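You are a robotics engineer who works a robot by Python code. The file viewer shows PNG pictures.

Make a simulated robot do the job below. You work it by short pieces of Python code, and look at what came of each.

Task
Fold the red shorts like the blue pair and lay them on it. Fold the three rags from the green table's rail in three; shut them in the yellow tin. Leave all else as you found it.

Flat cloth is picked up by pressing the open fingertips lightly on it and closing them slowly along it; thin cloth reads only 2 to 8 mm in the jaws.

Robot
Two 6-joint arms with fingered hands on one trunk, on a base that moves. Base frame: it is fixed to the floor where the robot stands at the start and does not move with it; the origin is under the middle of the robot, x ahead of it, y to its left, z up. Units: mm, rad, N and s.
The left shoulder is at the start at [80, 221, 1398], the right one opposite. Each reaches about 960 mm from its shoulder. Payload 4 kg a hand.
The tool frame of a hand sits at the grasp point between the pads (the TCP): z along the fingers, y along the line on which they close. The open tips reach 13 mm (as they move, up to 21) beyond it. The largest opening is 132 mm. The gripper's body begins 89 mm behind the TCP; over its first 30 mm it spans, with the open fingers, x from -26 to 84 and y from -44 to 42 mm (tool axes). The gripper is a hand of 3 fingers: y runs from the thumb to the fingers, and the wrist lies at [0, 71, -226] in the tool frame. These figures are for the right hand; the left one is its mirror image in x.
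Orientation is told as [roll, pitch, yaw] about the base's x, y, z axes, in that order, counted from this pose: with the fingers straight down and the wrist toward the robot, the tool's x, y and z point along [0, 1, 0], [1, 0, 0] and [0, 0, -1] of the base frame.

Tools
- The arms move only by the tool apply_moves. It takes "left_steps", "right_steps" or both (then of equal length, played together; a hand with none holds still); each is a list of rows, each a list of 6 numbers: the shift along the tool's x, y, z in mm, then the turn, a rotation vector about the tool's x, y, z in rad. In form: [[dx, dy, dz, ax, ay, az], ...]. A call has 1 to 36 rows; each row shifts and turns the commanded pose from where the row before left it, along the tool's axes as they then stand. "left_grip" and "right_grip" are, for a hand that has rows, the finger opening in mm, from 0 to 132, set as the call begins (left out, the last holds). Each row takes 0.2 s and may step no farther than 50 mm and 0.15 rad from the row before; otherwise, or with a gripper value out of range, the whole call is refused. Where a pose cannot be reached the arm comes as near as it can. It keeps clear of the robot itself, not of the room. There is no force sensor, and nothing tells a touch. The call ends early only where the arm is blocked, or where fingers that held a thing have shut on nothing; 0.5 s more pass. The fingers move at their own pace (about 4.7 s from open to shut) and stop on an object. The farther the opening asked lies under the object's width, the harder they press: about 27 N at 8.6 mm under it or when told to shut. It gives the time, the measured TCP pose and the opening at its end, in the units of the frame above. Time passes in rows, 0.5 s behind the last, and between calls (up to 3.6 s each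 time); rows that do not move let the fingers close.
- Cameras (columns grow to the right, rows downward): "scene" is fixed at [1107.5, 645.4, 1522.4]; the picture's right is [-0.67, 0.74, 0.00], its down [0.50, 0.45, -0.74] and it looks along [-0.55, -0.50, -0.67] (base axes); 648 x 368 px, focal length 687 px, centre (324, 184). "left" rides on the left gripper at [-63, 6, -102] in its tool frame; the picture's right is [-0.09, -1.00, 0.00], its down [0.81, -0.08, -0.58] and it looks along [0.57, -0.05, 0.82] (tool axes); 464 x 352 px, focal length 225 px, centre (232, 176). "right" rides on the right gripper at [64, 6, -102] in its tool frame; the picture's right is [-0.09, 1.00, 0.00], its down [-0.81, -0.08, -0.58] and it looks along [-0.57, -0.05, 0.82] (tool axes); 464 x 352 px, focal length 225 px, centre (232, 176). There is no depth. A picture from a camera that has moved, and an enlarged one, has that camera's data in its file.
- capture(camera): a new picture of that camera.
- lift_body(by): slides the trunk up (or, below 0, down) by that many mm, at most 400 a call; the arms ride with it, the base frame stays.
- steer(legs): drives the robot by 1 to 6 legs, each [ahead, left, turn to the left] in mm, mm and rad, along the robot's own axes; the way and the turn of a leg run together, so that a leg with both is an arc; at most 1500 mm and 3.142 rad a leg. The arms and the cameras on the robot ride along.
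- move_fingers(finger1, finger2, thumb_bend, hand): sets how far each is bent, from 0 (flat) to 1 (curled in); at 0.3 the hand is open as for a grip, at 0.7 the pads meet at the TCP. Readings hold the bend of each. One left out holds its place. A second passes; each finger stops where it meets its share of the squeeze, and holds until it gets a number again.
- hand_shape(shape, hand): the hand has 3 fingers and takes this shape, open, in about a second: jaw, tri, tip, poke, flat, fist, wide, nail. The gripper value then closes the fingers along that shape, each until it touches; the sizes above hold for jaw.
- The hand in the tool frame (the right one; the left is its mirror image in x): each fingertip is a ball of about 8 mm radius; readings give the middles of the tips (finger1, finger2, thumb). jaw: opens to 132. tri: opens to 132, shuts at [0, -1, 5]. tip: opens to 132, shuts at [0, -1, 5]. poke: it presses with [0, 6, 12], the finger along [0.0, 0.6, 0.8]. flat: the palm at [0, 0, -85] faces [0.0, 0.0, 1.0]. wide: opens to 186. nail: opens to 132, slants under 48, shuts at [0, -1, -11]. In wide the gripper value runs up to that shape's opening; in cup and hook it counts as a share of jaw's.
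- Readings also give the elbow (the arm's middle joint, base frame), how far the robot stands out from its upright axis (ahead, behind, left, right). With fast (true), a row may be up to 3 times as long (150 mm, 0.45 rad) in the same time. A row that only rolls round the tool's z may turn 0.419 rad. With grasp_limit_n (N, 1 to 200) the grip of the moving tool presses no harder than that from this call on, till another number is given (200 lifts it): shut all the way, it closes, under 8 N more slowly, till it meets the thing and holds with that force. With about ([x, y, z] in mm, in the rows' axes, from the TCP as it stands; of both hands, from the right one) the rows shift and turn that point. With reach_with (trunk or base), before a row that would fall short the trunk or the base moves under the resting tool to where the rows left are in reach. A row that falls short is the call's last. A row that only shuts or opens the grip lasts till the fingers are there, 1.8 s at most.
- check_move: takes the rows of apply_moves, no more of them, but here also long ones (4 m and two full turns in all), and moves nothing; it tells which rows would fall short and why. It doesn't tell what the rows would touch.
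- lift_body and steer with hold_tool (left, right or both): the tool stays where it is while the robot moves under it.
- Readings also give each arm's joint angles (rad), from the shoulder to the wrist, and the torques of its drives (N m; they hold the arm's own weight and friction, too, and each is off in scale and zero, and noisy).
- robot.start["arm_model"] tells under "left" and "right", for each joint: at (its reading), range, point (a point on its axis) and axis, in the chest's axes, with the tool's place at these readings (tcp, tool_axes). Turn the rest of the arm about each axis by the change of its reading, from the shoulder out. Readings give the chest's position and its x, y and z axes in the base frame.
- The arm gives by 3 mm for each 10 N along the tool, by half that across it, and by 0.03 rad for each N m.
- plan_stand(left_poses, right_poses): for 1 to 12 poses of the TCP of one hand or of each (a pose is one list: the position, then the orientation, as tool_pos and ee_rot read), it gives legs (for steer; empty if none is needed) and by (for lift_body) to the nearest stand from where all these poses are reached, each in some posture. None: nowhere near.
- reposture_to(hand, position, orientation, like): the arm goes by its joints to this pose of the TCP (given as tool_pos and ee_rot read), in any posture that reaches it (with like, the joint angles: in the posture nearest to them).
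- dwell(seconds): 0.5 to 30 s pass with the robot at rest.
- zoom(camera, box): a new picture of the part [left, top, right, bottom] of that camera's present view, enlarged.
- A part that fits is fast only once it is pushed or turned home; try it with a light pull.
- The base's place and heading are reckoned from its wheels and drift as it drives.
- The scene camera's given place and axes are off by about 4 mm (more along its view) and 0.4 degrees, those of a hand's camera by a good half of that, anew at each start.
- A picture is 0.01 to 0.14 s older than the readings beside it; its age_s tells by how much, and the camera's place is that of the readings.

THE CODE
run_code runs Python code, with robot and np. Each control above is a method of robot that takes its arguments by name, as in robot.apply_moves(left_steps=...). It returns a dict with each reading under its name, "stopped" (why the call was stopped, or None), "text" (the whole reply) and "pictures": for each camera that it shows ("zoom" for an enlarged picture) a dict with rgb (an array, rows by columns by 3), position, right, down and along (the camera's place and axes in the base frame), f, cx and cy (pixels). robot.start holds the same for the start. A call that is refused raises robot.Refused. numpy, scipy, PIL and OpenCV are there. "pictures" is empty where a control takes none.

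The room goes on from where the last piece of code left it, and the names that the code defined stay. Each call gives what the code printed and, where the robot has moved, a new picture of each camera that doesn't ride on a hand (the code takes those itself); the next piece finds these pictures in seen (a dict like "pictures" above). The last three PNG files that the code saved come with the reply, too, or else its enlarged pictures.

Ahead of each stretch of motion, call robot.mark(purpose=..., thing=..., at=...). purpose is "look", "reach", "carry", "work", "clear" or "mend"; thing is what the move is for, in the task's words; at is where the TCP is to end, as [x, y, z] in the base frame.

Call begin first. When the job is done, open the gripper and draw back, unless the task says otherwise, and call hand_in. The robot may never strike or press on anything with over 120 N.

Request:
begin()

```text
The code runs in /workdir/runs/start0.
clock: 0.0
left_tool_pos: [531.9, 686.3, 1007.3]
left_ee_rot: [0.373, -0.339, -0.07]
left_width: 131.8
left_shape: jaw
left_bend: [0.3, 0.3, 0.3]
left_fingertips: [[-12.3, 73.7, 5.5], [11.2, 74.1, 3.7], [0.3, -74.4, 4.4]]
left_joint angles: [0.716, 0.644, 0.0, 1.365, -0.534, -2.018, -0.826]
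left_joint torques: [0.66, 17.77, 0.23, 4.88, -0.24, 0.16, 0.15]
left_elbow: [273.0, 388.0, 1121.0]
right_tool_pos: [654.8, 53.8, 993.1]
right_ee_rot: [-0.002, 0.002, 0.0]
right_width: 131.8
right_shape: jaw
right_bend: [0.3, 0.3, 0.3]
right_fingertips: [[11.9, 74.0, 5.0], [-12.2, 73.9, 5.4], [-0.1, -74.3, 4.4]]
right_joint angles: [-0.401, 1.288, 0.0, 0.072, 0.279, -2.0, 0.435]
right_joint torques: [-2.56, 27.05, -1.76, 4.38, 0.32, -0.49, -0.28]
right_elbow: [421.0, -76.0, 1330.0]
trunk travel left (down, up): [-651.0, 189.0]
robot x, y, heading: [-3.1, 0.2, 0.004]
stands out: [790.0, 290.0, 710.0, 310.0]
chest position: [4.9, 2.7, 1398.0]
chest axes: [[1.0, 0.0, -0.0035], [0.0, 1.0, -0.0019], [0.0035, 0.0019, 1.0]]
at 0 s; pictures: scene
```

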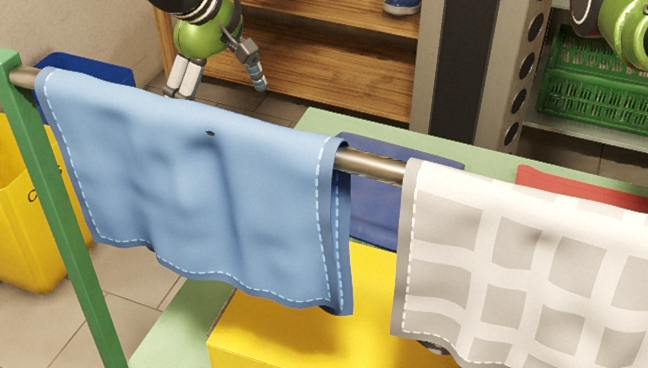

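```python
from PIL import Image
import json
print(robot.start.keys())
print(robot.start['arm_model'])
P={}
for c in ['left','right','scene']:
    r=robot.capture(camera=c)
    p=r['pictures'][c]; P[c]=p
    print(c,{k:v for k,v in p.items() if k!='rgb'})
    Image.fromarray(p['rgb']).resize((p['rgb'].shape[1]*2,p['rgb'].shape[0]*2),Image.LANCZOS).save(f'{c}.png')
print(r['text'])
```

```text
dict_keys(['stopped', 'text', 'clock', 'left_tool_pos', 'left_ee_rot', 'left_width', 'left_shape', 'left_bend', 'left_fingertips', 'left_joint angles', 'left_joint torques', 'left_elbow', 'right_tool_pos', 'right_ee_rot', 'right_width', 'right_shape', 'right_bend', 'right_fingertips', 'right_joint angles', 'right_joint torques', 'right_elbow', 'trunk travel left (down, up)', 'robot x, y, heading', 'stands out', 'chest position', 'chest axes', 'pictures', 'arm_model'])
{'left': {'at': [0.71489, 0.64438, 0.0, 1.36502, -0.53337, -2.0169, -0.82624], 'range': [[-1.8675, 1.8675], [-1.15192, 2.16421], [0.0, 0.0], [0.03491, 2.56563], [-2.86234, 2.86234], [-2.00713, 2.00713], [-3.00197, 3.00197]], 'point': [[74.8, 217.9, 104.4], [75.1, 218.1, 0.8], [126.5, 262.6, -88.9], [269.1, 386.2, -275.2], [356.0, 461.7, -262.6], [514.7, 599.6, -163.1], [490.6, 621.2, -225.2]], 'axis': [[-0.0035, -0.0019, 1.0], [0.6556, -0.7551, 0.0008], [0.0, 0.0, 0.0], [0.6556, -0.7551, 0.0008], [-0.6822, -0.5927, -0.4282], [0.7292, -0.5078, -0.4587], [0.3434, -0.3082, 0.8872]], 'slides': [False, False, False, False, False, False, False], 'tcp': [524.9, 682.4, -384.2], 'tool_axes': [[-0.0588, 0.9357, 0.3478], [0.9388, -0.0666, 0.338], [0.3394, 0.3464, -0.8745]]}, 'right': {'at': [-0.40195, 1.2884, 0.0, 0.07138, 0.27995, -2.0005, 0.43459], 'range': [[-1.8675, 1.8675], [-1.15192, 2.16421], [0.0, 0.0], [0.03491, 2.56563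], [-2.86234, 2.86234], [-2.00713, 2.00713], [-3.00197, 3.00197]], 'point': [[74.8, -223.7, 103.6], [75.1, -223.5, 0.0], [174.7, -181.2, -30.9], [416.5, -78.4, -66.6], [507.9, -39.5, -126.2], [717.4, 49.5, -174.0], [672.7, 49.7, -227.8]], 'axis': [[0.0035, 0.0019, -1.0], [0.3912, -0.9203, -0.0004], [0.0, 0.0, 0.0], [0.3912, -0.9203, -0.0004], [0.9007, 0.3829, -0.2055], [0.3237, -0.9066, -0.2707], [-0.6388, 0.0017, -0.7693]], 'slides': [False, False, False, False, False, False, False], 'tcp': [647.9, 50.0, -400.0], 'tool_axes': [[0.0002, 1.0, 0.002], [1.0, -0.0002, 0.0052], [0.0052, 0.002, -1.0]]}}
left {'position': array([ 506.9,  592.2, 1075.8]), 'right': array([-0.9318, -0.0217, -0.3622]), 'down': array([-0.3089,  0.5714,  0.7603]), 'along': array([ 0.1905,  0.8204, -0.5391]), 'f': 224.6, 'cx': 232.0, 'cy': 176.0, 'age_s': 0.034}
right {'position': array([ 661. ,  117.8, 1094.9]), 'right': array([ 0.9957, -0.0932, -0.0014]), 'down': array([-0.0753, -0.8131,  0.5773]), 'along': array([-0.055 , -0.5746, -0.8166]), 'f': 224.6, 'cx': 232.0, 'cy': 176.0, 'age_s': 0.04}
scene {'position': array([1107.5,  645.4, 1522.4]), 'right': array([-0.6714,  0.7411,  0.    ]), 'down': array([ 0.496 ,  0.4493, -0.743 ]), 'along': array([-0.5507, -0.4988, -0.6693]), 'f': 686.7, 'cx': 324.0, 'cy': 184.0, 'age_s': 0.077}
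taken
at 0 s; pictures: left.png, right.png, scene.png
```

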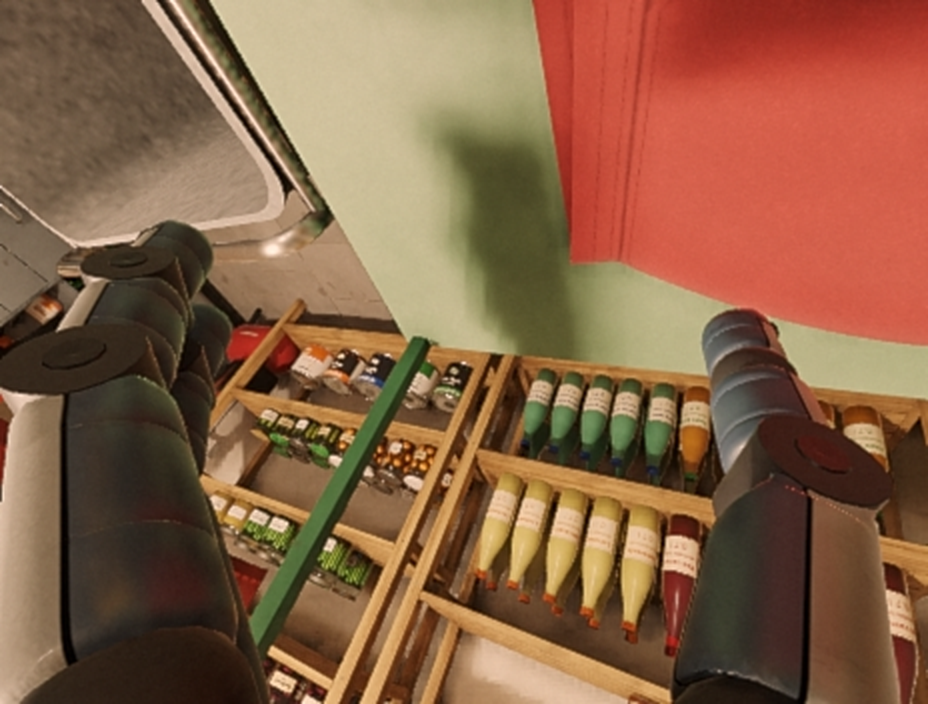

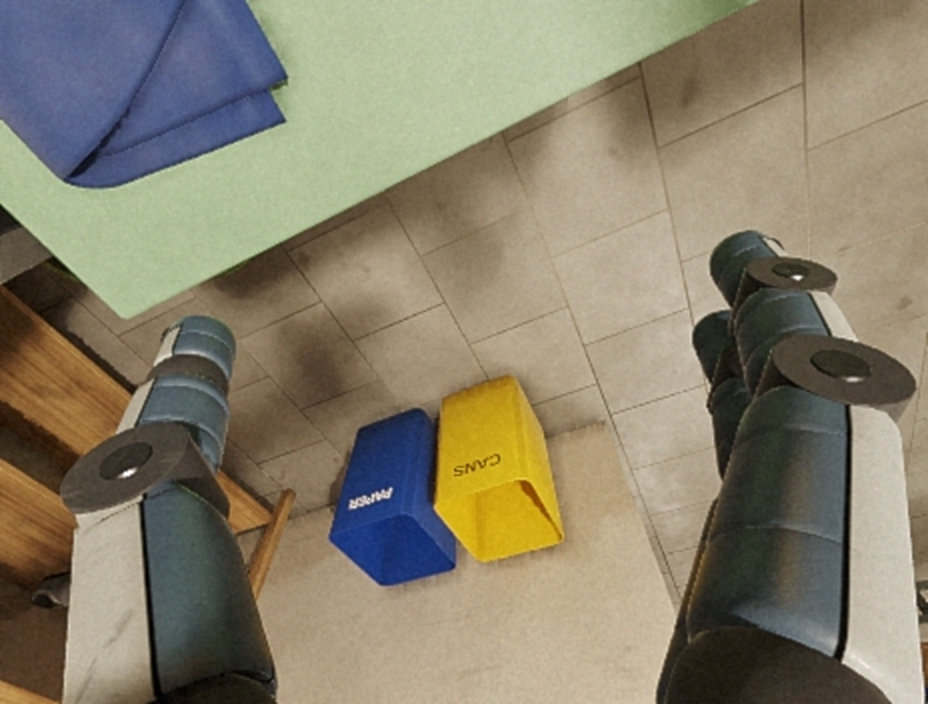

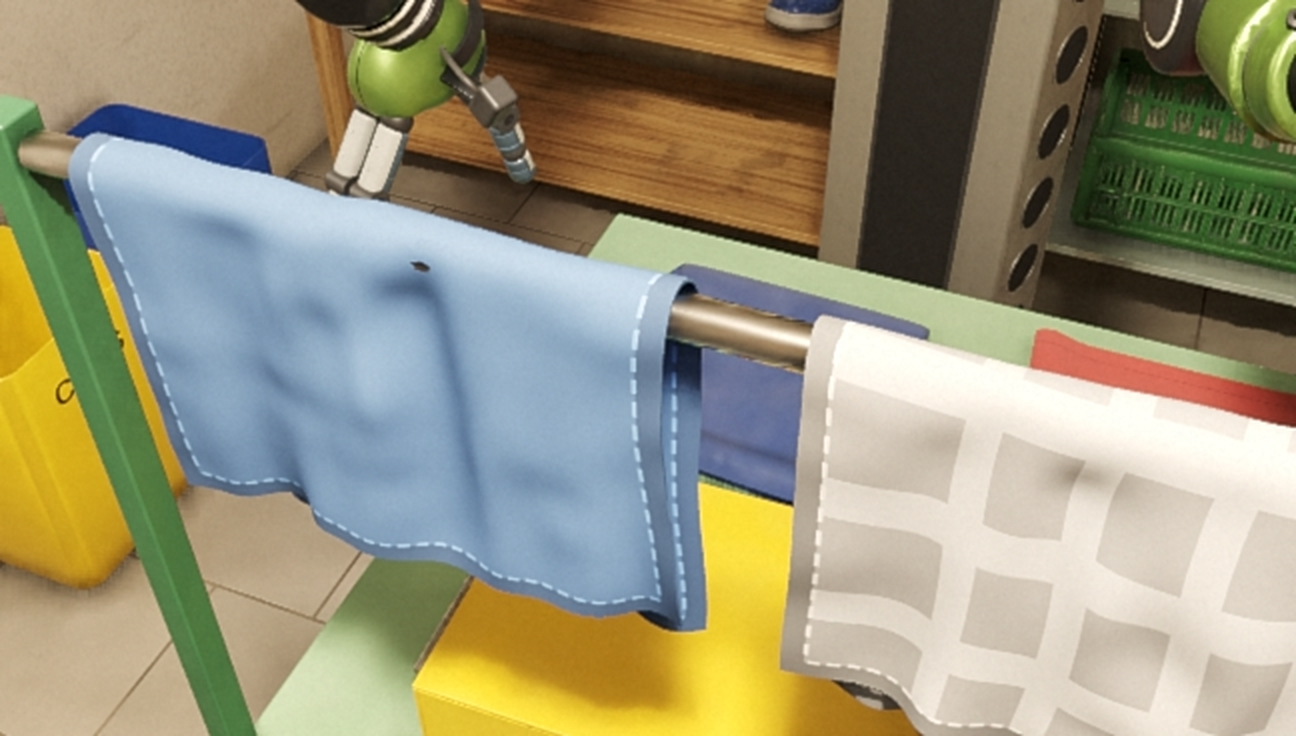

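```python
import numpy as np, cv2
from scipy.spatial.transform import Rotation as Rot
np.set_printoptions(precision=3,suppress=True,linewidth=160)
def ray(p,u,v):
    d=np.array(p['along'])+np.array(p['right'])*(u-p['cx'])/p['f']+np.array(p['down'])*(v-p['cy'])/p['f']
    return np.array(p['position'],float),d/np.linalg.norm(d)
def onz(p,u,v,z):
    o,d=ray(p,u,v); return o+d*(z-o[2])/d[2]
def proj(p,X):
    X=np.asarray(X,float)-np.array(p['position'])
    z=X@np.array(p['along'])
    return np.stack([p['cx']+p['f']*(X@np.array(p['right']))/z,p['cy']+p['f']*(X@np.array(p['down']))/z],-1)
def tri(*obs):
    A=np.zeros((3,3));b=np.zeros(3);R=[]
    for p,u,v in obs:
        o,d=ray(p,u,v);M=np.eye(3)-np.outer(d,d);A+=M;b+=M@o;R.append((o,M))
    X=np.linalg.solve(A,b)
    return X,[round(float(np.linalg.norm(M@(X-o))),1) for o,M in R]
print(tri((P['scene'],309,106.5),(P['right'],61,159)))
X,_=tri((P['scene'],309,106.5),(P['right'],61,159)); z=X[2]
print('right edge',onz(P['right'],380,0,z), 'near edge', onz(P['right'],0,103,z), onz(P['scene'],648,185,z),onz(P['scene'],129,360,z))
print('left: far-left?',onz(P['left'],203,168,z),onz(P['left'],106,0,z),onz(P['left'],464,199,z))
print('red',onz(P['left'],285,131,z),onz(P['left'],266,0,z),onz(P['left'],464,172,z),onz(P['scene'],520,165,z),onz(P['scene'],648,196,z))
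print('blue',onz(P['right'],33,90,z+10),onz(P['right'],143,60,z),onz(P['right'],143,40,z+10),onz(P['scene'],342,132,z+10),onz(P['scene'],464,165,z+10))
for i,b in enumerate([[0,0,324,184],[324,0,648,184],[100,184,424,368]]):
    r=robot.zoom(camera='scene',box=b); print(r['pictures']['zoom']['rgb'].shape)
```

```text
(array([418.548, -14.171, 839.025]), [1.5, 1.5])
right edge [794.009 118.03  839.025] near edge [390.774  63.181 839.025] [223.943 494.044 839.025] [922.358 173.172 839.025]
left: far-left? [653.599 958.178 839.025] [749.674 689.995 839.025] [279.122 834.962 839.025]
red [516.808 805.78  839.025] [564.914 665.709 839.025] [311.073 793.471 839.025] [311.082 329.696 839.025] [247.313 503.893 839.025]
blue [445.499  74.935 849.025] [566.692  90.765 839.025] [575.788 108.24  849.025] [442.01   81.472 849.025] [379.568 271.585 849.025]
(368, 648, 3)
(368, 648, 3)
(368, 648, 3)
at 0 s; pictures: 005_zoom.png, 006_zoom.png, 007_zoom.png
```

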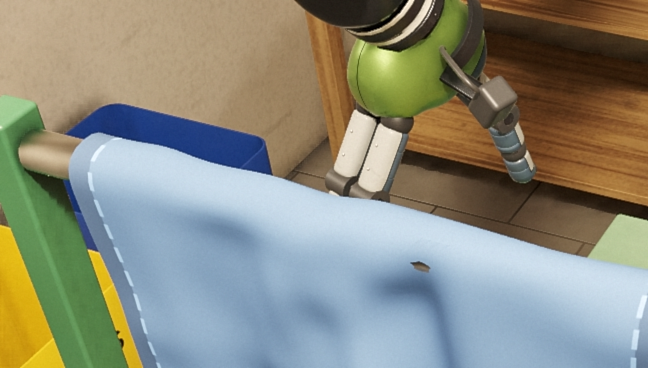

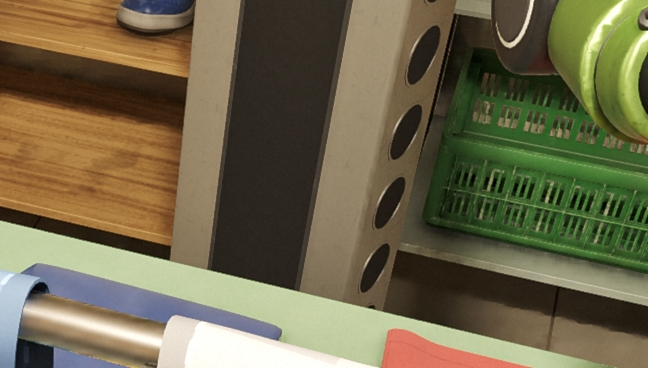

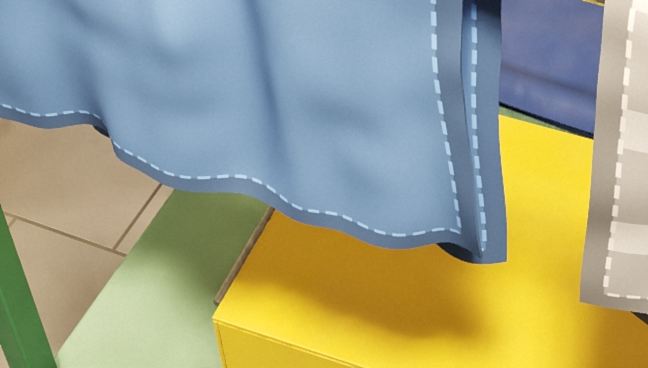

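```python
src = r'''
import numpy as np, cv2
from PIL import Image
from scipy.spatial.transform import Rotation as Rot, Slerp
from scipy.optimize import least_squares
R0=np.array([[0,1,0],[1,0,0],[0,0,-1.]]).T
def rpy2R(r): return Rot.from_euler('xyz',r).as_matrix()@R0
def R2rpy(R): return Rot.from_matrix(R@R0.T).as_euler('xyz')
def Rz(a): return Rot.from_euler('z',a).as_matrix()
def Ry(a): return Rot.from_euler('y',a).as_matrix()
def Rx(a): return Rot.from_euler('x',a).as_matrix()
def rod(ax,a):
    x,y,z=ax;K=np.array([[0,-z,y],[z,0,-x],[-y,x,0]]);return np.eye(3)+np.sin(a)*K+(1-np.cos(a))*K@K
'''
exec(src)
AM=robot.start['arm_model']
JI=[0,1,3,4,5,6]
def fk(h,q):
    m=AM[h];R=np.eye(3);t=np.zeros(3);pts=[]
    for i in range(7):
        p=np.array(m['point'][i]);pts.append(R@p+t)
        if i==2: continue
        a=np.array(m['axis'][i]);a=a/np.linalg.norm(a)
        Ri=rod(a,q[i]-m['at'][i])
        t=R@(p-Ri@p)+t;R=R@Ri
    A=np.array(m['tool_axes']).T
    return R@np.array(m['tcp'])+t,R@A,np.array(pts)
for h in ['left','right']:
    p,R,pts=fk(h,robot.start[h+'_joint angles'])
    C=np.array(robot.start['chest axes']).T
    print(h,C@p+robot.start['chest position'],robot.start[h+'_tool_pos'],R2rpy(C@R),robot.start[h+'_ee_rot'])
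    print(fk(h,np.zeros(7)))
TH=np.arctan2(118.03+14.17,794-418.5); print(TH, np.arctan2(173.2+14.17,922.4-418.5), np.arctan2(418.5-223.9,494+14.2))
TH=0.355; O=np.array([418.5,-14.2,0]); ZT=839.
def T2B(p): return Rz(TH)@np.array(p,float)+O
def B2T(p): return (np.array(p,float)-O)@Rz(TH)
def onu(p,u,v,U):
    o,d=ray(p,u,v);o=B2T(o);d=d@Rz(TH);return o+d*(U-o[0])/d[0]
S=P['scene']
print('post left base',B2T(onz(P['left'],210,170,ZT)))
for px in [(25,76),(345,158),(400,172),(94,242),(352,313),(391,334)]: print(px,onu(S,*px,535))
print('floor things',[B2T(onz(S,*px,0)) for px in [(560,140),(640,160),(410,122),(220,80),(40,292)]])
print('robot',B2T([0,0,0]),'cam',B2T(S['position']))
for z in [900,930,960]: print('tin',z,[B2T(onz(S,*px,z)) for px in [(207,343),(237,290),(350,241),(397,253),(435,347)]])
```

```text
left [ 527.556  684.715 1010.383] [531.9, 686.3, 1007.3] [ 0.376 -0.34  -0.068] [0.373, -0.339, -0.07]
(array([ 169.194,  219.927, -934.078]), array([[-0.   ,  0.764,  0.645],
       [ 1.   , -0.001,  0.002],
       [ 0.002,  0.645, -0.764]]), array([[  74.8  ,  217.9  ,  104.4  ],
       [  75.117,  218.14 ,    0.8  ],
       [  75.544,  218.337, -111.752],
       [ 114.4  ,  218.845, -374.068],
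       [  76.878,  219.085, -483.624],
       [  77.591,  219.489, -716.222],
       [  77.819,  219.685, -786.248]]))
right [651.886  51.217 995.489] [654.8, 53.8, 993.1] [-0.001 -0.003 -0.001] [-0.002, 0.002, 0.0]
(array([ 169.381, -221.716, -934.964]), array([[-0.   ,  0.764,  0.646],
       [ 1.   , -0.001,  0.002],
       [ 0.002,  0.646, -0.764]]), array([[  74.8  , -223.7  ,  103.6  ],
       [  75.106, -223.476,    0.   ],
       [  75.532, -223.307, -112.535],
       [ 114.34 , -222.803, -374.838],
       [  76.817, -222.572, -484.434],
       [  77.661, -222.194, -717.018],
       [  77.926, -221.973, -786.964]]))
0.3385123116876704 0.3559970783877741 0.3656961843580287
post left base [543.394 834.404 839.   ]
(25, 76) [ 535.     -12.525 1221.836]
(345, 158) [ 535.     258.139 1221.29 ]
(400, 172) [ 535.     297.366 1221.291]
(94, 242) [ 535.       3.179 1036.486]
(352, 313) [ 535.     268.085 1054.418]
(391, 334) [ 535.     303.264 1043.004]
floor things [array([-1224.219,   444.588,     0.   ]), array([-1213.318,   715.445,     0.   ]), array([-1127.899,   -82.372,     0.   ]), array([-1113.906,  -863.925,     0.   ]), array([  26.705, -823.673,    0.   ])]
robot [-387.469  158.781    0.   ] cam [ 875.309  378.982 1522.4  ]
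tin 900 [array([518.349, 100.226, 900.   ]), array([441.273,  96.781, 900.   ]), array([319.935, 191.254, 900.   ]), array([317.412, 251.321, 900.   ]), array([431.95 , 329.555, 900.   ])]
tin 930 [array([535.554, 113.662, 930.   ]), array([462.194, 110.384, 930.   ]), array([346.704, 200.303, 930.   ]), array([344.303, 257.475, 930.   ]), array([453.321, 331.937, 930.   ])]
tin 960 [array([552.76 , 127.098, 960.   ]), array([483.115, 123.986, 960.   ]), array([373.473, 209.351, 960.   ]), array([371.194, 263.628, 960.   ]), array([474.691, 334.319, 960.   ])]
at 0 s; pictures: none, as the robot has not moved
```

```python
ST={'r':robot.start}
CMD={}
def sync(r,hands=('left','right')):
    for h in hands: CMD[h]=(np.array(r[h+'_tool_pos'],float),rpy2R(r[h+'_ee_rot']))
sync(robot.start)
def chest(r=None):
    r=r or ST['r']; return np.array(r['chest position'],float),np.array(r['chest axes']).T
def ik(h,p,R,q0,ch=None,it=40):
    c,C=ch or chest()
    pt=C.T@(np.asarray(p)-c);Rt=C.T@R
    q=np.array(q0,float);m=AM[h]
    lo=np.array([a[0] for a in m['range']]);hi=np.array([a[1] for a in m['range']])
    for k in range(it):
        Rr=np.eye(3);t=np.zeros(3);ax=[];pp=[]
        for i in JI:
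            pi=np.array(m['point'][i]);a=np.array(m['axis'][i]);a=a/np.linalg.norm(a)
            ax.append(Rr@a);pp.append(Rr@pi+t)
            Ri=rod(a,q[i]-m['at'][i]);t=Rr@(pi-Ri@pi)+t;Rr=Rr@Ri
        pc=Rr@np.array(m['tcp'])+t;Rc=Rr@np.array(m['tool_axes']).T
        e=np.r_[pt-pc,200*Rot.from_matrix(Rt@Rc.T).as_rotvec()]
        if np.linalg.norm(e)<0.2: break
        J=np.array([np.r_[np.cross(a,pc-b),200*a] for a,b in zip(ax,pp)]).T
        dq=J.T@np.linalg.solve(J@J.T+25*np.eye(6),e)
        s=np.abs(dq).max()
        if s>0.3: dq*=0.3/s
        q[JI]+=dq;q=np.clip(q,lo,hi)
    marg=np.minimum(q-lo,hi-q)[JI]
    return q,np.linalg.norm(e),marg
def seg(a,b,n=None,v=45,w=0.13,ease=False):
    (p0,Ra),(p1,Rb)=a,b
    p0=np.array(p0,float);p1=np.array(p1,float)
    rv=Rot.from_matrix(Ra.T@Rb).as_rotvec()
    if n is None: n=max(1,int(np.ceil(max(np.linalg.norm(p1-p0)/v,np.linalg.norm(rv)/w)*(1.3 if ease else 1))))
    out=[]
    for i in range(1,n+1):
        s=i/n
        if ease: s=0.5*s+0.5*(3*s*s-2*s**3)
        out.append((p0+(p1-p0)*s,Ra@Rot.from_rotvec(rv*s).as_matrix()))
    return out
def rows(h,path,start=None):
    p,R=start or CMD[h];out=[]
    for p1,R1 in path:
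        out.append([float(x) for x in np.r_[R.T@(p1-p),Rot.from_matrix(R.T@R1).as_rotvec()]]);p,R=p1,R1
    return out
def simik(h,path,q0=None,ch=None,verbose=True):
    q=np.array(q0 if q0 is not None else ST['r'][h+'_joint angles']);Q=[];E=[];M=[]
    for p,R in path:
        q,e,mg=ik(h,p,R,q,ch);Q.append(q);E.append(e);M.append(mg)
    Q=np.array(Q);M=np.array(M)
    if verbose: print(h,'n',len(path),'maxerr %.1f'%max(E),'minmarg',M.min(0).round(2),'maxstep %.2f'%(np.abs(np.diff(Q,axis=0)).max() if len(Q)>1 else 0),'end',Q[-1].round(2))
    return Q,np.array(E)
def show(r):
    print('t',r['clock'],'stopped',r['stopped'],'chest',r['chest position'])
    for h in ['left','right']:
        p=np.array(r[h+'_tool_pos']);R=rpy2R(r[h+'_ee_rot'])
        print(h,'T',B2T(p).round(1),'err',((p-CMD[h][0])@Rz(TH)).round(1),'rot err',Rot.from_matrix(R@CMD[h][1].T).as_rotvec().round(3),'w',r[h+'_width'],'q',np.round(r[h+'_joint angles'],2))
def go(left=None,right=None,lg=None,rg=None,quiet=False,**kw):
    n=max(len(left or []),len(right or []))
    paths={}
    for h,pa in (('left',left),('right',right)):
        if pa: paths[h]=list(pa)+[pa[-1]]*(n-len(pa))
    for s in range(0,n,36):
        a=dict(kw)
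        for h,pa in paths.items():
            a[h+'_steps']=rows(h,pa[s:s+36])
            g=lg if h=='left' else rg
            if g is not None and s==0: a[h+'_grip']=g
        r=robot.apply_moves(**a);ST['r']=r
        for h,pa in paths.items(): CMD[h]=pa[s:s+36][-1]
        if r['stopped']:
            print('STOPPED',r['text']);show(r);sync(r,list(paths));return r
    if not quiet: show(r)
    return r
def cap(c,name=None,s=2):
    r=robot.capture(camera=c);p=r['pictures'][c]
    if name: Image.fromarray(p['rgb']).resize((int(p['rgb'].shape[1]*s),int(p['rgb'].shape[0]*s)),Image.LANCZOS).save(name+'.png')
    return p
def ori(yaw,pitch=0,roll=0): return Rx(roll)@Ry(pitch)@Rz(yaw)@R0
for pit in [-0.7,-0.9]:
  for z in [1150,1220]:
    L=(np.array([430,190,z]),ori(np.pi/2,pit));Rr=(np.array([430,-170,z]),ori(-np.pi/2,pit))
    print(pit,z)
    simik('left',seg(CMD['left'],L));simik('right',seg(CMD['right'],Rr))
```

```text
-0.7 1150
left n 14 maxerr 277.5 minmarg [1.13 1.14 0.   1.67 0.   1.18] maxstep 0.43 end [ 0.19 -0.02  0.    2.57  0.91 -1.97  1.82]
right n 13 maxerr 708.2 minmarg [1.45 0.5  0.   0.08 0.   0.  ] maxstep 1.00 end [-0.08  0.28  0.    2.57  0.76 -2.01 -3.  ]
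-0.7 1220
left n 14 maxerr 309.2 minmarg [1.08 1.44 0.   1.43 0.   0.86] maxstep 0.63 end [ 0.19  0.29  0.    2.57  1.04 -2.01  2.14]
right n 13 maxerr 704.7 minmarg [1.45 0.49 0.   0.08 0.   0.  ] maxstep 1.01 end [ 0.04  0.56  0.    2.57  1.14 -2.01 -3.  ]
-0.9 1150
left n 14 maxerr 245.5 minmarg [1.1  0.91 0.   1.72 0.   1.47] maxstep 0.35 end [ 0.23 -0.25  0.    2.57  0.88 -1.72  1.53]
right n 14 maxerr 696.1 minmarg [1.42 0.59 0.   0.06 0.   0.  ] maxstep 1.11 end [-0.31  0.06  0.    2.57  0.29 -1.81 -3.  ]
-0.9 1220
left n 14 maxerr 278.2 minmarg [1.06 1.2  0.   1.51 0.   1.14] maxstep 0.47 end [ 0.23  0.05  0.    2.57  0.97 -1.96  1.86]
right n 14 maxerr 708.3 minmarg [1.47 0.49 0.   0.07 0.   0.  ] maxstep 1.19 end [-0.1   0.45  0.    2.57  0.76 -2.01 -3.  ]
at 0 s; pictures: none, as the robot has not moved
```

```python
c0,C0=chest()
for lift in [100,180]:
 ch=(c0+[0,0,lift],C0)
 for pit,x,z in [(-0.6,500,1180),(-0.8,520,1200),(-0.9,540,1240),(-0.8,480,1180)]:
    L=(np.array([x,190,z]),ori(np.pi/2,pit));Rr=(np.array([x,-170,z]),ori(-np.pi/2,pit))
    print(lift,pit,x,z)
    for h,T in (('left',L),('right',Rr)):
        a=(CMD[h][0]+[0,0,lift],CMD[h][1])
        simik(h,seg(a,T),ch=ch)
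```

```text
100 -0.6 500 1180
left n 14 maxerr 225.0 minmarg [1.18 1.18 0.14 1.95 0.   1.31] maxstep 0.30 end [ 0.14  0.03  0.    2.43  0.81 -1.85  1.7 ]
right n 13 maxerr 711.4 minmarg [1.45 0.5  0.   0.08 0.   0.  ] maxstep 1.07 end [-0.05  0.26  0.    2.39  0.72 -1.91 -3.  ]
100 -0.8 520 1200
left n 14 maxerr 203.2 minmarg [1.17 1.13 0.11 1.93 0.   1.46] maxstep 0.29 end [ 0.14 -0.02  0.    2.46  0.8  -1.68  1.54]
right n 14 maxerr 714.5 minmarg [1.4  0.5  0.   0.07 0.   0.  ] maxstep 1.05 end [-0.06  0.25  0.    2.45  0.67 -1.8  -3.  ]
100 -0.9 540 1240
left n 14 maxerr 203.2 minmarg [1.17 1.2  0.1  1.89 0.   1.46] maxstep 0.30 end [ 0.14  0.05  0.    2.47  0.81 -1.66  1.54]
right n 14 maxerr 714.7 minmarg [1.4  0.49 0.   0.07 0.   0.  ] maxstep 1.06 end [-0.06  0.32  0.    2.47  0.67 -1.8  -3.  ]
100 -0.8 480 1180
left n 14 maxerr 206.1 minmarg [1.17 0.98 0.04 1.93 0.   1.53] maxstep 0.28 end [ 0.17 -0.17  0.    2.53  0.81 -1.64  1.48]
right n 14 maxerr 714.5 minmarg [1.42 0.5  0.   0.08 0.   0.  ] maxstep 1.16 end [-0.07  0.12  0.    2.55  0.66 -1.78 -3.  ]
180 -0.6 500 1180
left n 14 maxerr 180.5 minmarg [1.18 1.03 0.27 2.05 0.   1.51] maxstep 0.25 end [ 0.14 -0.12  0.    2.3   0.77 -1.65  1.5 ]
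right n 13 maxerr 715.6 minmarg [1.43 0.5  0.   0.08 0.   0.  ] maxstep 1.03 end [-0.06  0.13  0.    2.28  0.67 -1.73 -3.  ]
180 -0.8 520 1200
left n 14 maxerr 163.5 minmarg [1.17 0.98 0.25 2.01 0.   1.66] maxstep 0.24 end [ 0.14 -0.17  0.    2.32  0.8  -1.48  1.34]
right n 14 maxerr 718.2 minmarg [1.39 0.5  0.   0.07 0.   0.  ] maxstep 0.99 end [-0.06  0.11  0.    2.35  0.65 -1.61 -3.  ]
180 -0.9 540 1240
left n 14 maxerr 165.8 minmarg [1.17 1.03 0.22 1.98 0.   1.67] maxstep 0.25 end [ 0.14 -0.12  0.    2.35  0.81 -1.46  1.33]
right n 14 maxerr 718.4 minmarg [1.39 0.49 0.   0.07 0.   0.  ] maxstep 1.05 end [-0.06  0.17  0.    2.39  0.65 -1.62 -3.  ]
180 -0.8 480 1180
left n 14 maxerr 164.6 minmarg [1.17 0.84 0.19 2.01 0.   1.74] maxstep 0.23 end [ 0.17 -0.31  0.    2.37  0.82 -1.44  1.26]
right n 14 maxerr 713.4 minmarg [1.47 0.56 0.   0.05 0.   0.  ] maxstep 1.34 end [-0.07 -0.02  0.    2.44  0.65 -1.58 -3.  ]
at 0 s; pictures: none, as the robot has not moved
```

```python
rng=np.random.default_rng(0)
def allik(h,p,R,ch=None,n=25):
    m=AM[h];lo=np.array([a[0] for a in m['range']]);hi=np.array([a[1] for a in m['range']]);S=[]
    for k in range(n):
        q0=lo+(hi-lo)*rng.random(7);q0[0]*=0.3;q0[1]=0.3;q0[3]=1.5
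        q,e,mg=ik(h,p,R,q0,ch,it=80)
        if e<1 and not any(np.abs(q-s).max()<0.05 for s in S): S.append(q)
    return S
ch=(c0+[0,0,150],C0)
for h,T in (('left',(np.array([520,190,1200]),ori(np.pi/2,-0.8))),('right',(np.array([520,-170,1200]),ori(-np.pi/2,-0.8)))):
    print(h,allik(h,*T,ch))
    a=(CMD[h][0]+[0,0,150],CMD[h][1])
    Q,E=simik(h,seg(a,T),ch=ch);print(Q,E)
    T2=(T[0]-[0,0,150],T[1])
    print(robot.check_move(**{h+'_steps':rows(h,seg(CMD[h],T2))})['text'])
```

```text
left [array([ 0.142, -0.124,  0.   ,  2.375, -2.346,  1.555, -1.729]), array([ 0.142, -0.124,  0.   ,  2.376,  0.795, -1.555,  1.413])]
left n 14 maxerr 178.2 minmarg [1.17 1.03 0.19 1.99 0.   1.59] maxstep 0.26 end [ 0.14 -0.12  0.    2.38  0.8  -1.55  1.41]
[[ 0.693  0.622  0.     1.427 -0.449 -2.007 -0.721]
 [ 0.672  0.588  0.     1.524 -0.352 -2.007 -0.601]
 [ 0.652  0.553  0.     1.631 -0.231 -2.007 -0.45 ]
 [ 0.637  0.514  0.     1.745 -0.075 -2.007 -0.26 ]
 [ 0.63   0.471  0.     1.851  0.124 -2.007 -0.027]
 [ 0.627  0.424  0.     1.932  0.342 -2.007  0.228]
 [ 0.611  0.372  0.     1.988  0.535 -2.007  0.468]
 [ 0.579  0.313  0.     2.04   0.68  -2.007  0.675]
 [ 0.533  0.247  0.     2.096  0.778 -2.007  0.846]
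 [ 0.476  0.175  0.     2.156  0.838 -2.007  0.989]
 [ 0.413  0.1    0.     2.22   0.867 -2.007  1.11 ]
 [ 0.342  0.024  0.     2.282  0.871 -1.921  1.216]
 [ 0.253 -0.052  0.     2.336  0.848 -1.748  1.314]
 [ 0.142 -0.124  0.     2.376  0.796 -1.555  1.413]] [ 39.24   78.768 117.001 150.997 174.06  178.174 163.414 136.24  101.684  62.399  19.84    0.012   0.028   0.038]
left hand would fall short: row 1, 2, 3, 4, 5, 6, 7, 8, 9, 10, 11, 12, 13, 14 (row 1: joint 5 at its end (1 is at the shoulder); short by 35.0 mm and 0.122 rad; another posture of the arm reaches the last pose; with reach_with the robot looks for a place from which the rows are in reach)
left fingertips at the last pose, as now bent (base frame): [[531.0, 263.0, 1056.0], [515.0, 263.0, 1039.0], [522.0, 114.0, 1048.0]]
right [array([ 0.071, -0.129,  0.   ,  2.381, -2.392,  1.516, -1.689]), array([ 0.072, -0.13 ,  0.   ,  2.381,  0.75 , -1.516,  1.452])]
right n 14 maxerr 716.8 minmarg [1.39 0.5  0.   0.07 0.   0.  ] maxstep 1.03 end [-0.06  0.15  0.    2.39  0.66 -1.68 -3.  ]
[[-0.353  1.667  0.     0.035  2.79  -2.007 -3.002]
 [-0.331  1.452  0.     0.035  2.507 -2.007 -3.002]
 [-0.318  1.404  0.     0.035  2.194 -2.007 -3.002]
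 [-0.34   1.417  0.     0.035  1.542 -2.007 -3.002]
 [-0.474  0.916  0.     1.069  0.57  -1.96  -3.002]
 [-0.389  0.813  0.     1.286  0.736 -2.007 -3.002]
 [-0.343  0.704  0.     1.515  0.768 -2.007 -3.002]
 [-0.306  0.602  0.     1.716  0.756 -2.007 -3.002]
 [-0.268  0.517  0.     1.872  0.745 -1.984 -3.002]
 [-0.225  0.442  0.     2.001  0.739 -1.939 -3.002]
 [-0.183  0.37   0.     2.116  0.726 -1.886 -3.002]
 [-0.142  0.298  0.     2.219  0.707 -1.826 -3.002]
 [-0.102  0.227  0.     2.311  0.684 -1.758 -3.002]
 [-0.063  0.154  0.     2.393  0.657 -1.684 -3.002]] [716.842 637.954 609.829 572.926 469.924 442.668 421.024 403.436 389.606 378.073 368.15  359.468 351.729 344.677]
right hand would fall short: row 1, 2, 3, 4, 5, 6, 7, 8, 9, 10, 11, 12, 13, 14 (row 1: joint 3, 5 at its end (1 is at the shoulder); short by 18.0 mm and 0.122 rad; another posture of the arm reaches the last pose; with reach_with the robot looks for a place from which the rows are in reach)
right fingertips at the last pose, as now bent (base frame): [[528.0, -246.0, 1056.0], [512.0, -246.0, 1039.0], [519.0, -97.0, 1048.0]]
at 0 s; pictures: scene
```

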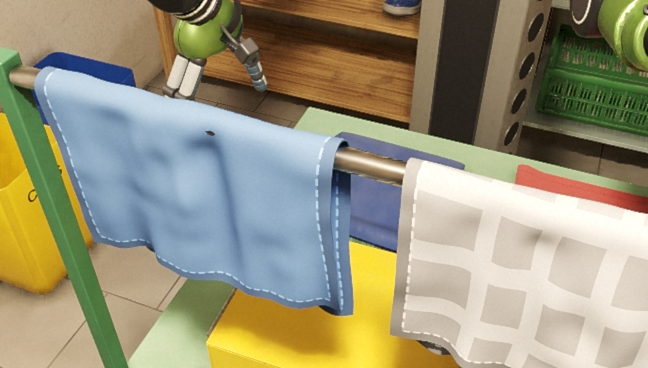

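```python
def jpath(h,q0,q1,ch=None,n=None,v=45,w=0.13,start=None,end=None):
    c,C=ch or chest();q0=np.array(q0);q1=np.array(q1)
    N=200;ps=[fk(h,q0+(q1-q0)*s) for s in np.linspace(0,1,N+1)]
    Pp=np.array([C@p[0]+c for p in ps]);Rs=[C@p[1] for p in ps]
    # blend out the model's offset at both ends
    for i in range(N+1):
        s=i/N
        if i==0:
            d0=(start[0]-Pp[0]) if start else np.zeros(3);r0=Rot.from_matrix(start[1]@Rs[0].T).as_rotvec() if start else np.zeros(3)
            d1=(end[0]-Pp[-1]) if end else np.zeros(3);r1=Rot.from_matrix(end[1]@Rs[-1].T).as_rotvec() if end else np.zeros(3)
        Pp[i]=Pp[i]+d0*(1-s)+d1*s;Rs[i]=Rot.from_rotvec(r0*(1-s)+r1*s).as_matrix()@Rs[i]
    Rs=[Rot.from_matrix(R).as_matrix() for R in Rs]
    cost=np.r_[0,np.cumsum([max(np.linalg.norm(Pp[i+1]-Pp[i])/v,Rot.from_matrix(Rs[i].T@Rs[i+1]).magnitude()/w) for i in range(N)])]
    n=n or int(np.ceil(cost[-1]))
    idx=[int(np.argmin(np.abs(cost-cost[-1]*k/n))) for k in range(1,n+1)]
    return [(Pp[i],Rs[i]) for i in idx]
LIFT=160
ch=(c0+[0,0,LIFT],C0)
RD={'left':(np.array([530,190,1230.]),ori(np.pi/2,-0.95)),'right':(np.array([530,-170,1230.]),ori(-np.pi/2,-0.95))}
for h in RD:
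    q1,e,mg=ik(h,*RD[h],[0.1,-0.1,0,2.3,0.8,-1.5,1.4],ch);print(h,q1,e)
    pa=jpath(h,ST['r'][h+'_joint angles'],q1,ch,start=(CMD[h][0]+[0,0,LIFT],CMD[h][1]),end=RD[h])
    print(len(pa),np.array([B2T(p) for p,R in pa]).round())
    print(robot.check_move(**{h+'_steps':rows(h,[(p-[0,0,LIFT],R) for p,R in pa])})['text'])
```

```text
left [ 0.148 -0.166  0.     2.395  0.826 -1.43   1.295] 0.027009177387703812
18 [[ 365.  590. 1163.]
 [ 377.  558. 1162.]
 [ 385.  529. 1162.]
 [ 389.  499. 1163.]
 [ 390.  468. 1166.]
 [ 388.  441. 1169.]
 [ 382.  411. 1173.]
 [ 373.  382. 1178.]
 [ 362.  355. 1182.]
 [ 348.  330. 1186.]
 [ 332.  304. 1191.]
 [ 314.  279. 1195.]
 [ 295.  257. 1200.]
 [ 273.  233. 1205.]
 [ 251.  212. 1210.]
 [ 227.  191. 1216.]
 [ 203.  172. 1222.]
 [ 176.  153. 1230.]]
every row is in reach
left fingertips at the last pose, as now bent (base frame): [[540.0, 263.0, 1077.0], [526.0, 263.0, 1058.0], [533.0, 114.0, 1068.0]]
right [ 0.074 -0.172  0.     2.4    0.774 -1.388  1.336] 0.018655404259496185
15 [[ 264.  -35. 1133.]
 [ 277.  -52. 1115.]
 [ 286.  -70. 1101.]
 [ 290.  -90. 1089.]
 [ 289. -107. 1082.]
 [ 283. -124. 1079.]
 [ 271. -141. 1080.]
 [ 256. -155. 1084.]
 [ 235. -168. 1093.]
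 [ 210. -179. 1107.]
 [ 181. -186. 1125.]
 [ 149. -191. 1147.]
 [ 114. -191. 1174.]
 [  83. -189. 1200.]
 [  50. -185. 1230.]]
every row is in reach
right fingertips at the last pose, as now bent (base frame): [[537.0, -246.0, 1078.0], [523.0, -246.0, 1058.0], [529.0, -97.0, 1069.0]]
at 0 s; pictures: scene
```

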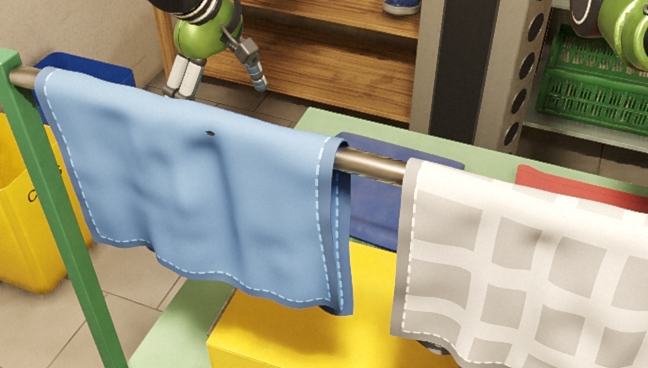

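```python
robot.mark(purpose='look',thing='red shorts, blue shorts, tin and rags',at=[530,190,1230])
r=robot.lift_body(by=LIFT);ST['r']=r;sync(r);show(r)
pa={}
for h in RD:
    q1,e,mg=ik(h,*RD[h],[0.1,-0.1,0,2.3,0.8,-1.5,1.4])
    pa[h]=jpath(h,r[h+'_joint angles'],q1,start=CMD[h],end=RD[h],n=18)
r=go(pa['left'],pa['right'],lg=132,rg=132)
print(r['text'])
A1={c:cap(c,c) for c in ['left','right']}
```

```text
t 2.4 stopped None chest [4.8, 2.7, 1557.6]
left T [ 349.2  617.3 1166.2] err [0. 0. 0.] rot err [0. 0. 0.] w 131.8 q [ 0.72  0.64  0.    1.36 -0.53 -2.02 -0.83]
right T [ 245.2  -18.4 1152.9] err [0. 0. 0.] rot err [0. 0. 0.] w 131.8 q [-0.4   1.29  0.    0.07  0.28 -2.    0.44]
t 7.3 stopped None chest [1.7, -0.0, 1558.4]
left T [ 173.5  152.3 1231.8] err [-2.1 -0.4  1.8] rot err [ 0.002 -0.003 -0.002] w 131.8 q [ 0.15 -0.17  0.    2.41  0.83 -1.43  1.29]
right T [  45.6 -185.7 1230.7] err [-4.8 -0.9  0.7] rot err [ 0.     0.001 -0.001] w 131.8 q [ 0.09 -0.18  0.    2.42  0.78 -1.39  1.33]
clock: 7.3
left_tool_pos: [528.2, 188.9, 1231.8]
left_ee_rot: [-0.953, -0.002, 1.569]
left_width: 131.8
left_shape: jaw
left_bend: [0.3, 0.3, 0.3]
left_fingertips: [[-12.3, 73.7, 5.5], [11.2, 74.1, 3.7], [0.3, -74.4, 4.4]]
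left_joint angles: [0.147, -0.173, 0.0, 2.407, 0.826, -1.431, 1.293]
left_joint torques: [-0.1, 4.29, 0.71, 5.22, 0.51, 0.59, 0.05]
left_elbow: [53.0, 217.0, 1183.0]
right_tool_pos: [525.8, -172.5, 1230.7]
right_ee_rot: [0.949, 0.0, -1.572]
right_width: 131.8
right_shape: jaw
right_bend: [0.3, 0.3, 0.3]
right_fingertips: [[11.9, 74.0, 5.0], [-12.2, 73.9, 5.4], [-0.1, -74.3, 4.4]]
right_joint angles: [0.086, -0.185, 0.0, 2.416, 0.78, -1.393, 1.332]
right_joint torques: [-2.23, 6.88, -1.96, 4.57, 0.62, 0.58, -0.38]
right_elbow: [48.0, -218.0, 1183.0]
left joints allow a turn about the tool's z of: [0.873, -1.222]
right joints allow a turn about the tool's z of: [1.222, -0.873]
trunk travel left (down, up): [-811.0, 29.0]
robot x, y, heading: [-3.1, 0.2, 0.004]
stands out: [550.0, 290.0, 320.0, 300.0]
chest position: [1.7, -0.0, 1558.4]
chest axes: [[1.0, 0.0, -0.0011], [0.0, 1.0, 0.0], [0.0011, 0.0, 1.0]]
at 7 s; pictures: scene, left.png, right.png
```

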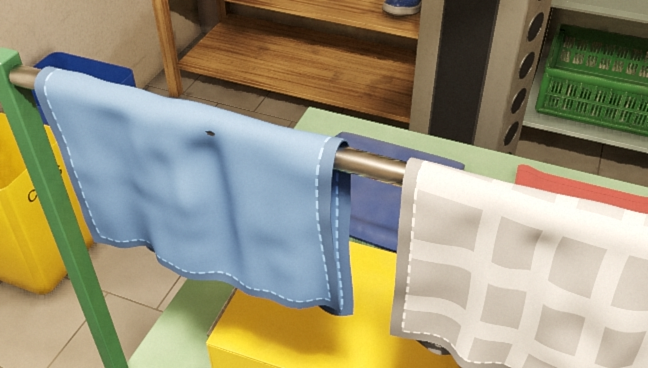

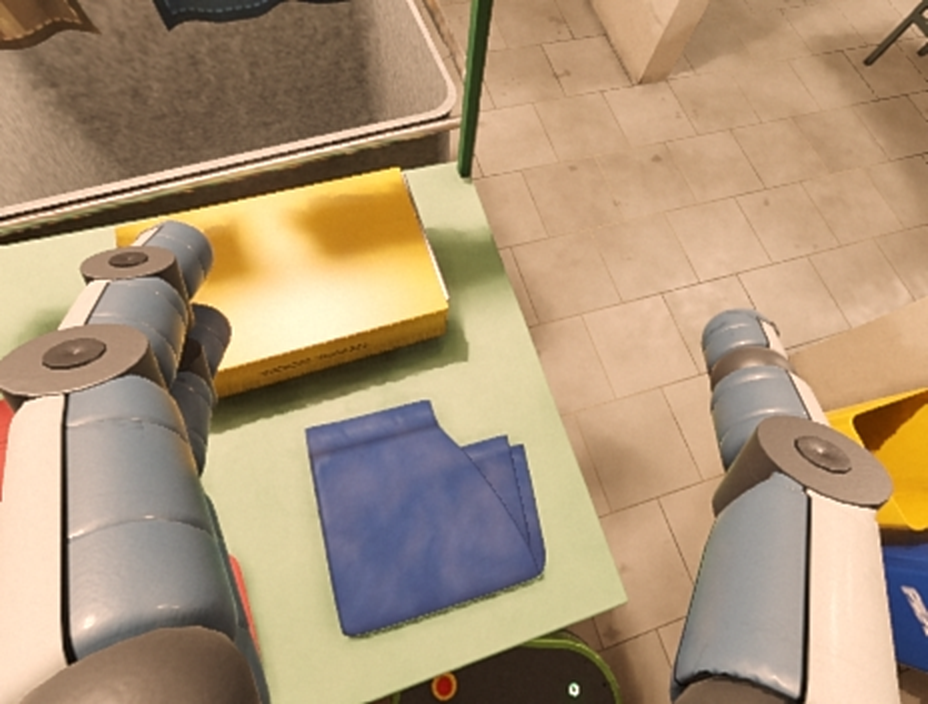

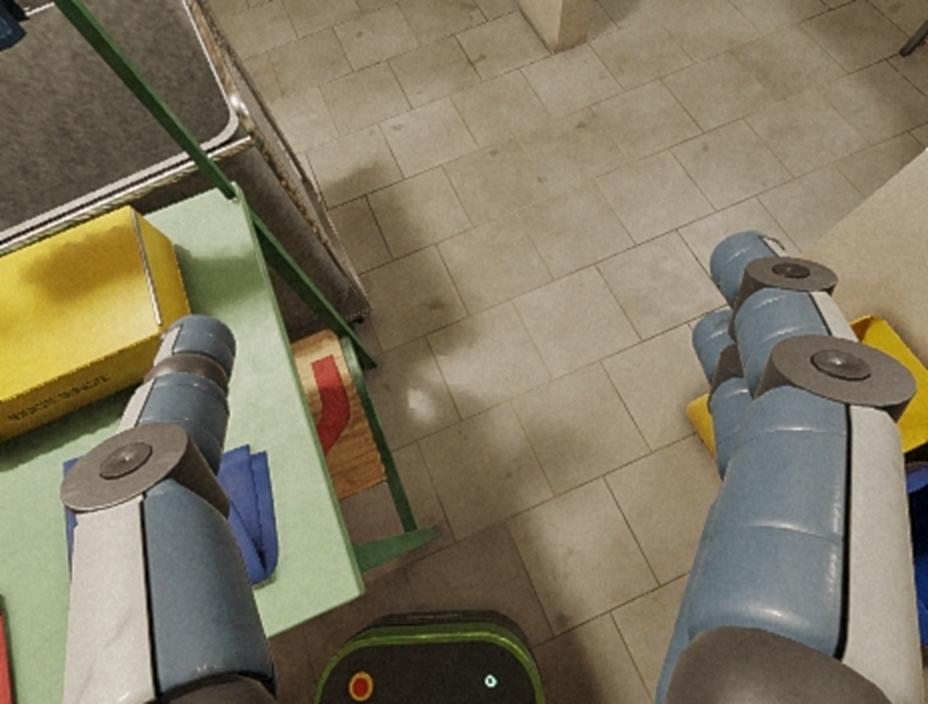

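```python
L,Rr=A1['left'],A1['right']
def tT(*o):
    X,e=tri(*o);return B2T(X).round(1),e
print('corner',tT((L,313,300),(Rr,182,297),(S,309,106.5)))
print('red btn',tri((L,222,343),(Rr,180,343)))
zb=tri((L,222,343),(Rr,180,343))[0][2]
print('base front',onz(Rr,215,313,zb),onz(Rr,215,306,zb-100),onz(Rr,272,345,zb))
print('leg foot',B2T(onz(Rr,219,265,0)),B2T(onz(Rr,186,183,0)))
print('tin far right',tT((L,200,84),(Rr,65,103),(S,207,343)))
print('tin near right',tT((L,223,152),(Rr,81,167)))
print('post',tT((L,232,89),(Rr,116,99)))
def topview(p,z,u0=-50,u1=600,v0=-50,v1=900,s=1.2,grid=50):
    W=int((v1-v0)*s);H=int((u1-u0)*s)
    vv,uu=np.meshgrid(v1-(np.arange(W)+.5)/s,u1-(np.arange(H)+.5)/s)
    X=np.stack([uu,vv,np.full_like(uu,z)],-1)@Rz(TH).T+O
    px=proj(p,X).astype(np.float32)-0.5
    dep=(X-np.array(p['position']))@np.array(p['along'])
    im=cv2.remap(np.ascontiguousarray(p['rgb']),px[...,0],px[...,1],cv2.INTER_CUBIC)
    im[dep<1]=0
    if grid:
        ov=im.copy()
        for u in range(int(np.ceil(u0/grid))*grid,int(u1)+1,grid):
            y=int((u1-u)*s);cv2.line(ov,(0,y),(W,y),(255,255,255),1)
        for v in range(int(np.ceil(v0/grid))*grid,int(v1)+1,grid):
            x=int((v1-v)*s);cv2.line(ov,(x,0),(x,H),(255,255,255),1)
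        im=cv2.addWeighted(im,0.75,ov,0.25,0)
        for u in range(int(np.ceil(u0/grid))*grid,int(u1)+1,grid):
            cv2.putText(im,str(u),(2,int((u1-u)*s)-2),cv2.FONT_HERSHEY_SIMPLEX,0.4,(0,255,255),1,cv2.LINE_AA)
        for v in range(int(np.ceil(v0/grid))*grid,int(v1)+1,grid):
            cv2.putText(im,str(v),(int((v1-v)*s)+2,H-4),cv2.FONT_HERSHEY_SIMPLEX,0.4,(0,255,255),1,cv2.LINE_AA)
    return im
def save(im,n): Image.fromarray(im).save(n+'.png')
def zm(c,box,name=None,s=2):
    p=robot.zoom(camera=c,box=[int(b) for b in box])['pictures']['zoom']
    if name: Image.fromarray(p['rgb']).resize((int(p['rgb'].shape[1]*s),int(p['rgb'].shape[0]*s)),Image.LANCZOS).save(name+'.png')
    return p
save(topview(L,ZT,v1=500,s=1.5),'top')
Zb=zm('left',[120,190,300,326],'blue');Zt=zm('left',[50,70,240,214],'tin')
```

```text
corner (array([-19.1,  -5.4, 821.2]), [6.4, 3.2, 4.5])
red btn (array([148.189, 138.493, 254.616]), [1.2, 1.2])
base front [252.083 -10.994 254.616] [259.803   3.493 154.616] [ 130.381 -238.672  254.616]
leg foot [17.285  6.978  0.   ] [550.945  15.624   0.   ]
tin far right (array([517. , 100.1, 897.7]), [1.1, 1.4, 0.9])
tin near right (array([329.7,  98.6, 889.4]), [3.6, 3.6])
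post (array([549.6,   2.9, 817.4]), [0.0, 0.0])
at 7 s; pictures: top.png, blue.png, tin.png
```

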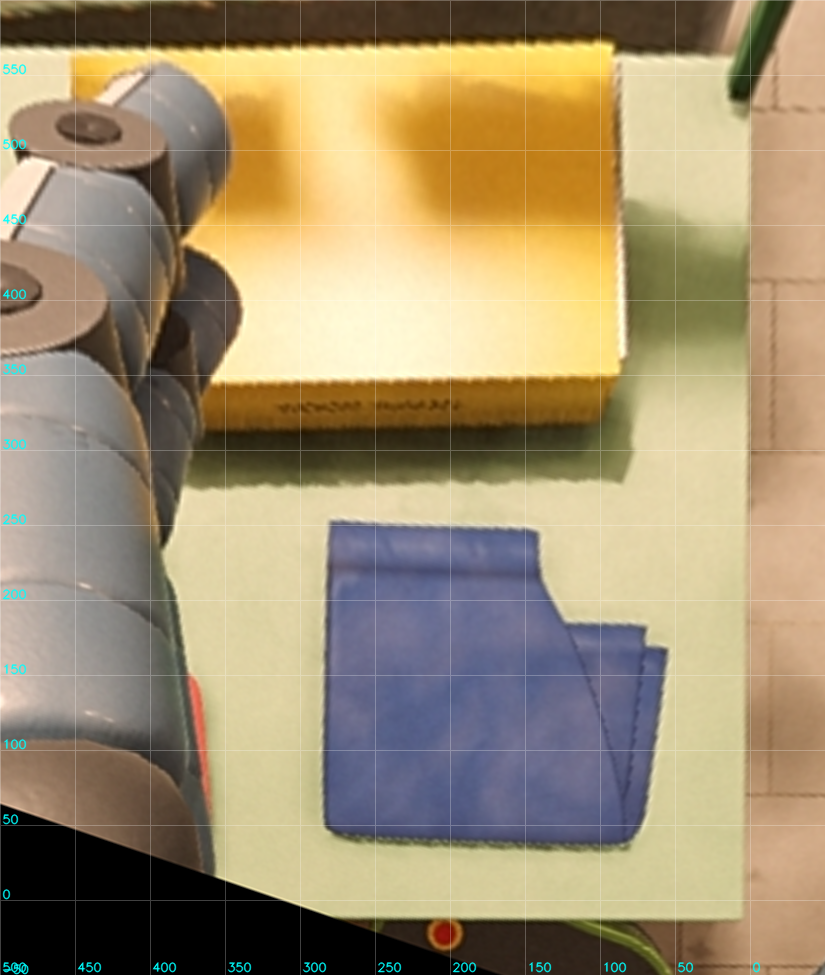

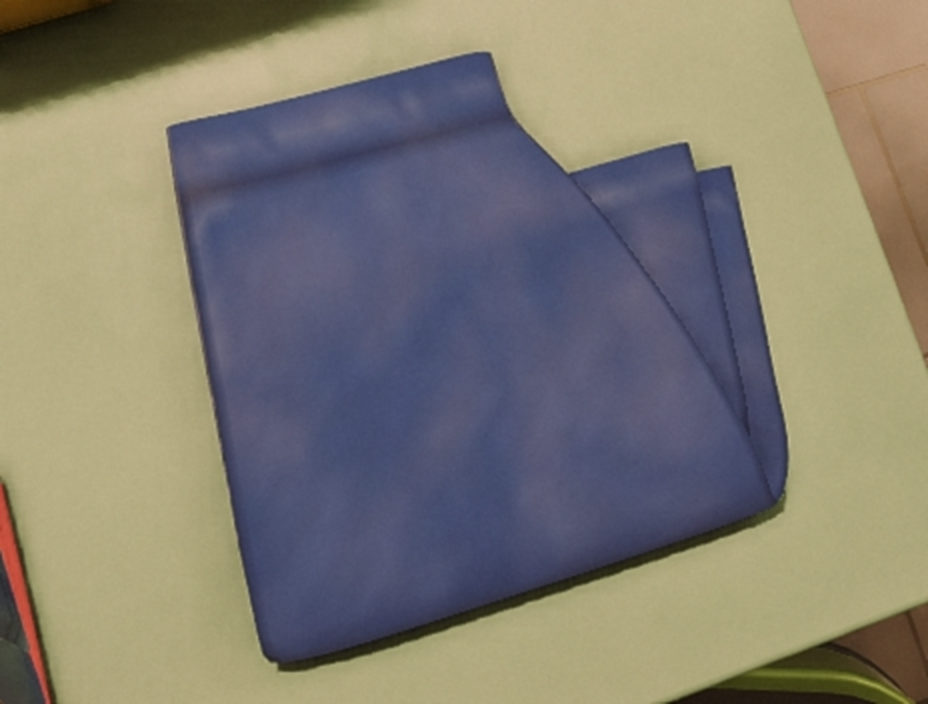

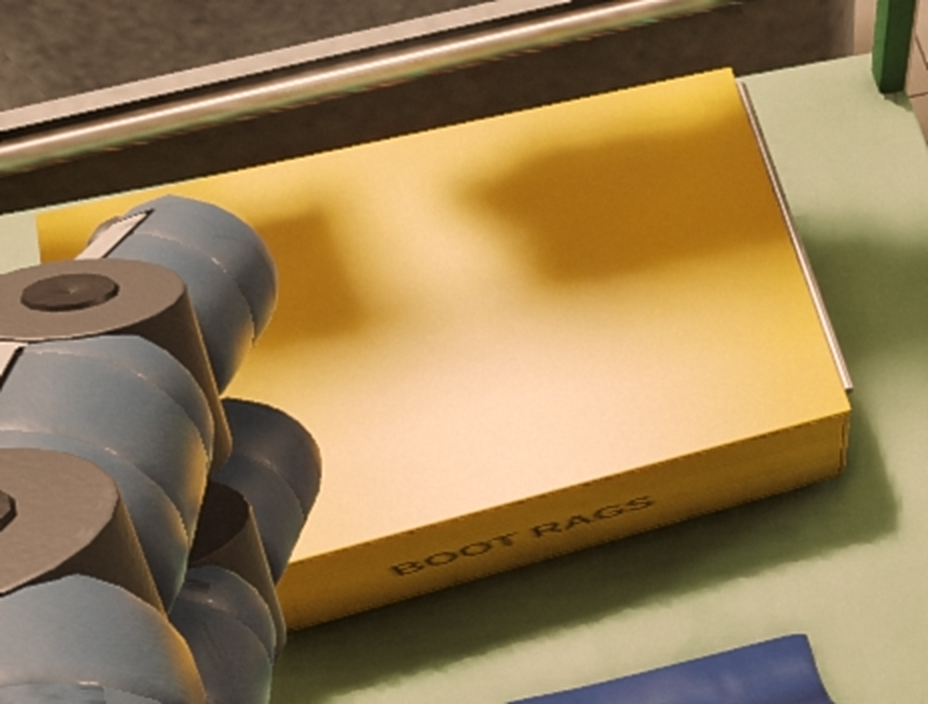

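```python
def tile(ims,n,cols=2):
    h=max(i.shape[0] for i in ims);w=max(i.shape[1] for i in ims)
    R=(len(ims)+cols-1)//cols;out=np.zeros((R*h,cols*w,3),np.uint8)
    for k,i in enumerate(ims): out[(k//cols)*h:(k//cols)*h+i.shape[0],(k%cols)*w:(k%cols)*w+i.shape[1]]=i
    save(out,n)
Z=[zm('left',[270,260,348,319]),zm('right',[140,260,218,319]),zm('left',[220,195,298,254]),zm('right',[90,200,168,259]),zm('scene',[280,90,388,151]),zm('scene',[180,300,288,361])]
tile([z['rgb'] for z in Z],'z')
print([(z['rgb'].shape,z['f'],z['cx'],z['cy']) for z in Z])
print('wine',[B2T(onz(P['left'],*px,0)) for px in [(150,160),(260,176),(330,185)]])
```

```text
[((352, 464, 3), 1336.0, -226.1, -499.2), ((352, 464, 3), 1336.0, 547.3, -499.2), ((352, 464, 3), 1336.0, 71.4, -112.5), ((352, 464, 3), 1336.0, 844.7, -142.3), ((368, 648, 3), 4120.2, 264.0, 565.0), ((368, 648, 3), 4120.2, 864.0, -695.0)]
wine [array([2141.806, 1812.868,    0.   ]), array([ 945.355, 1902.042,    0.   ]), array([ 415.7  , 1927.638,    0.   ])]
at 7 s; pictures: z.png
```

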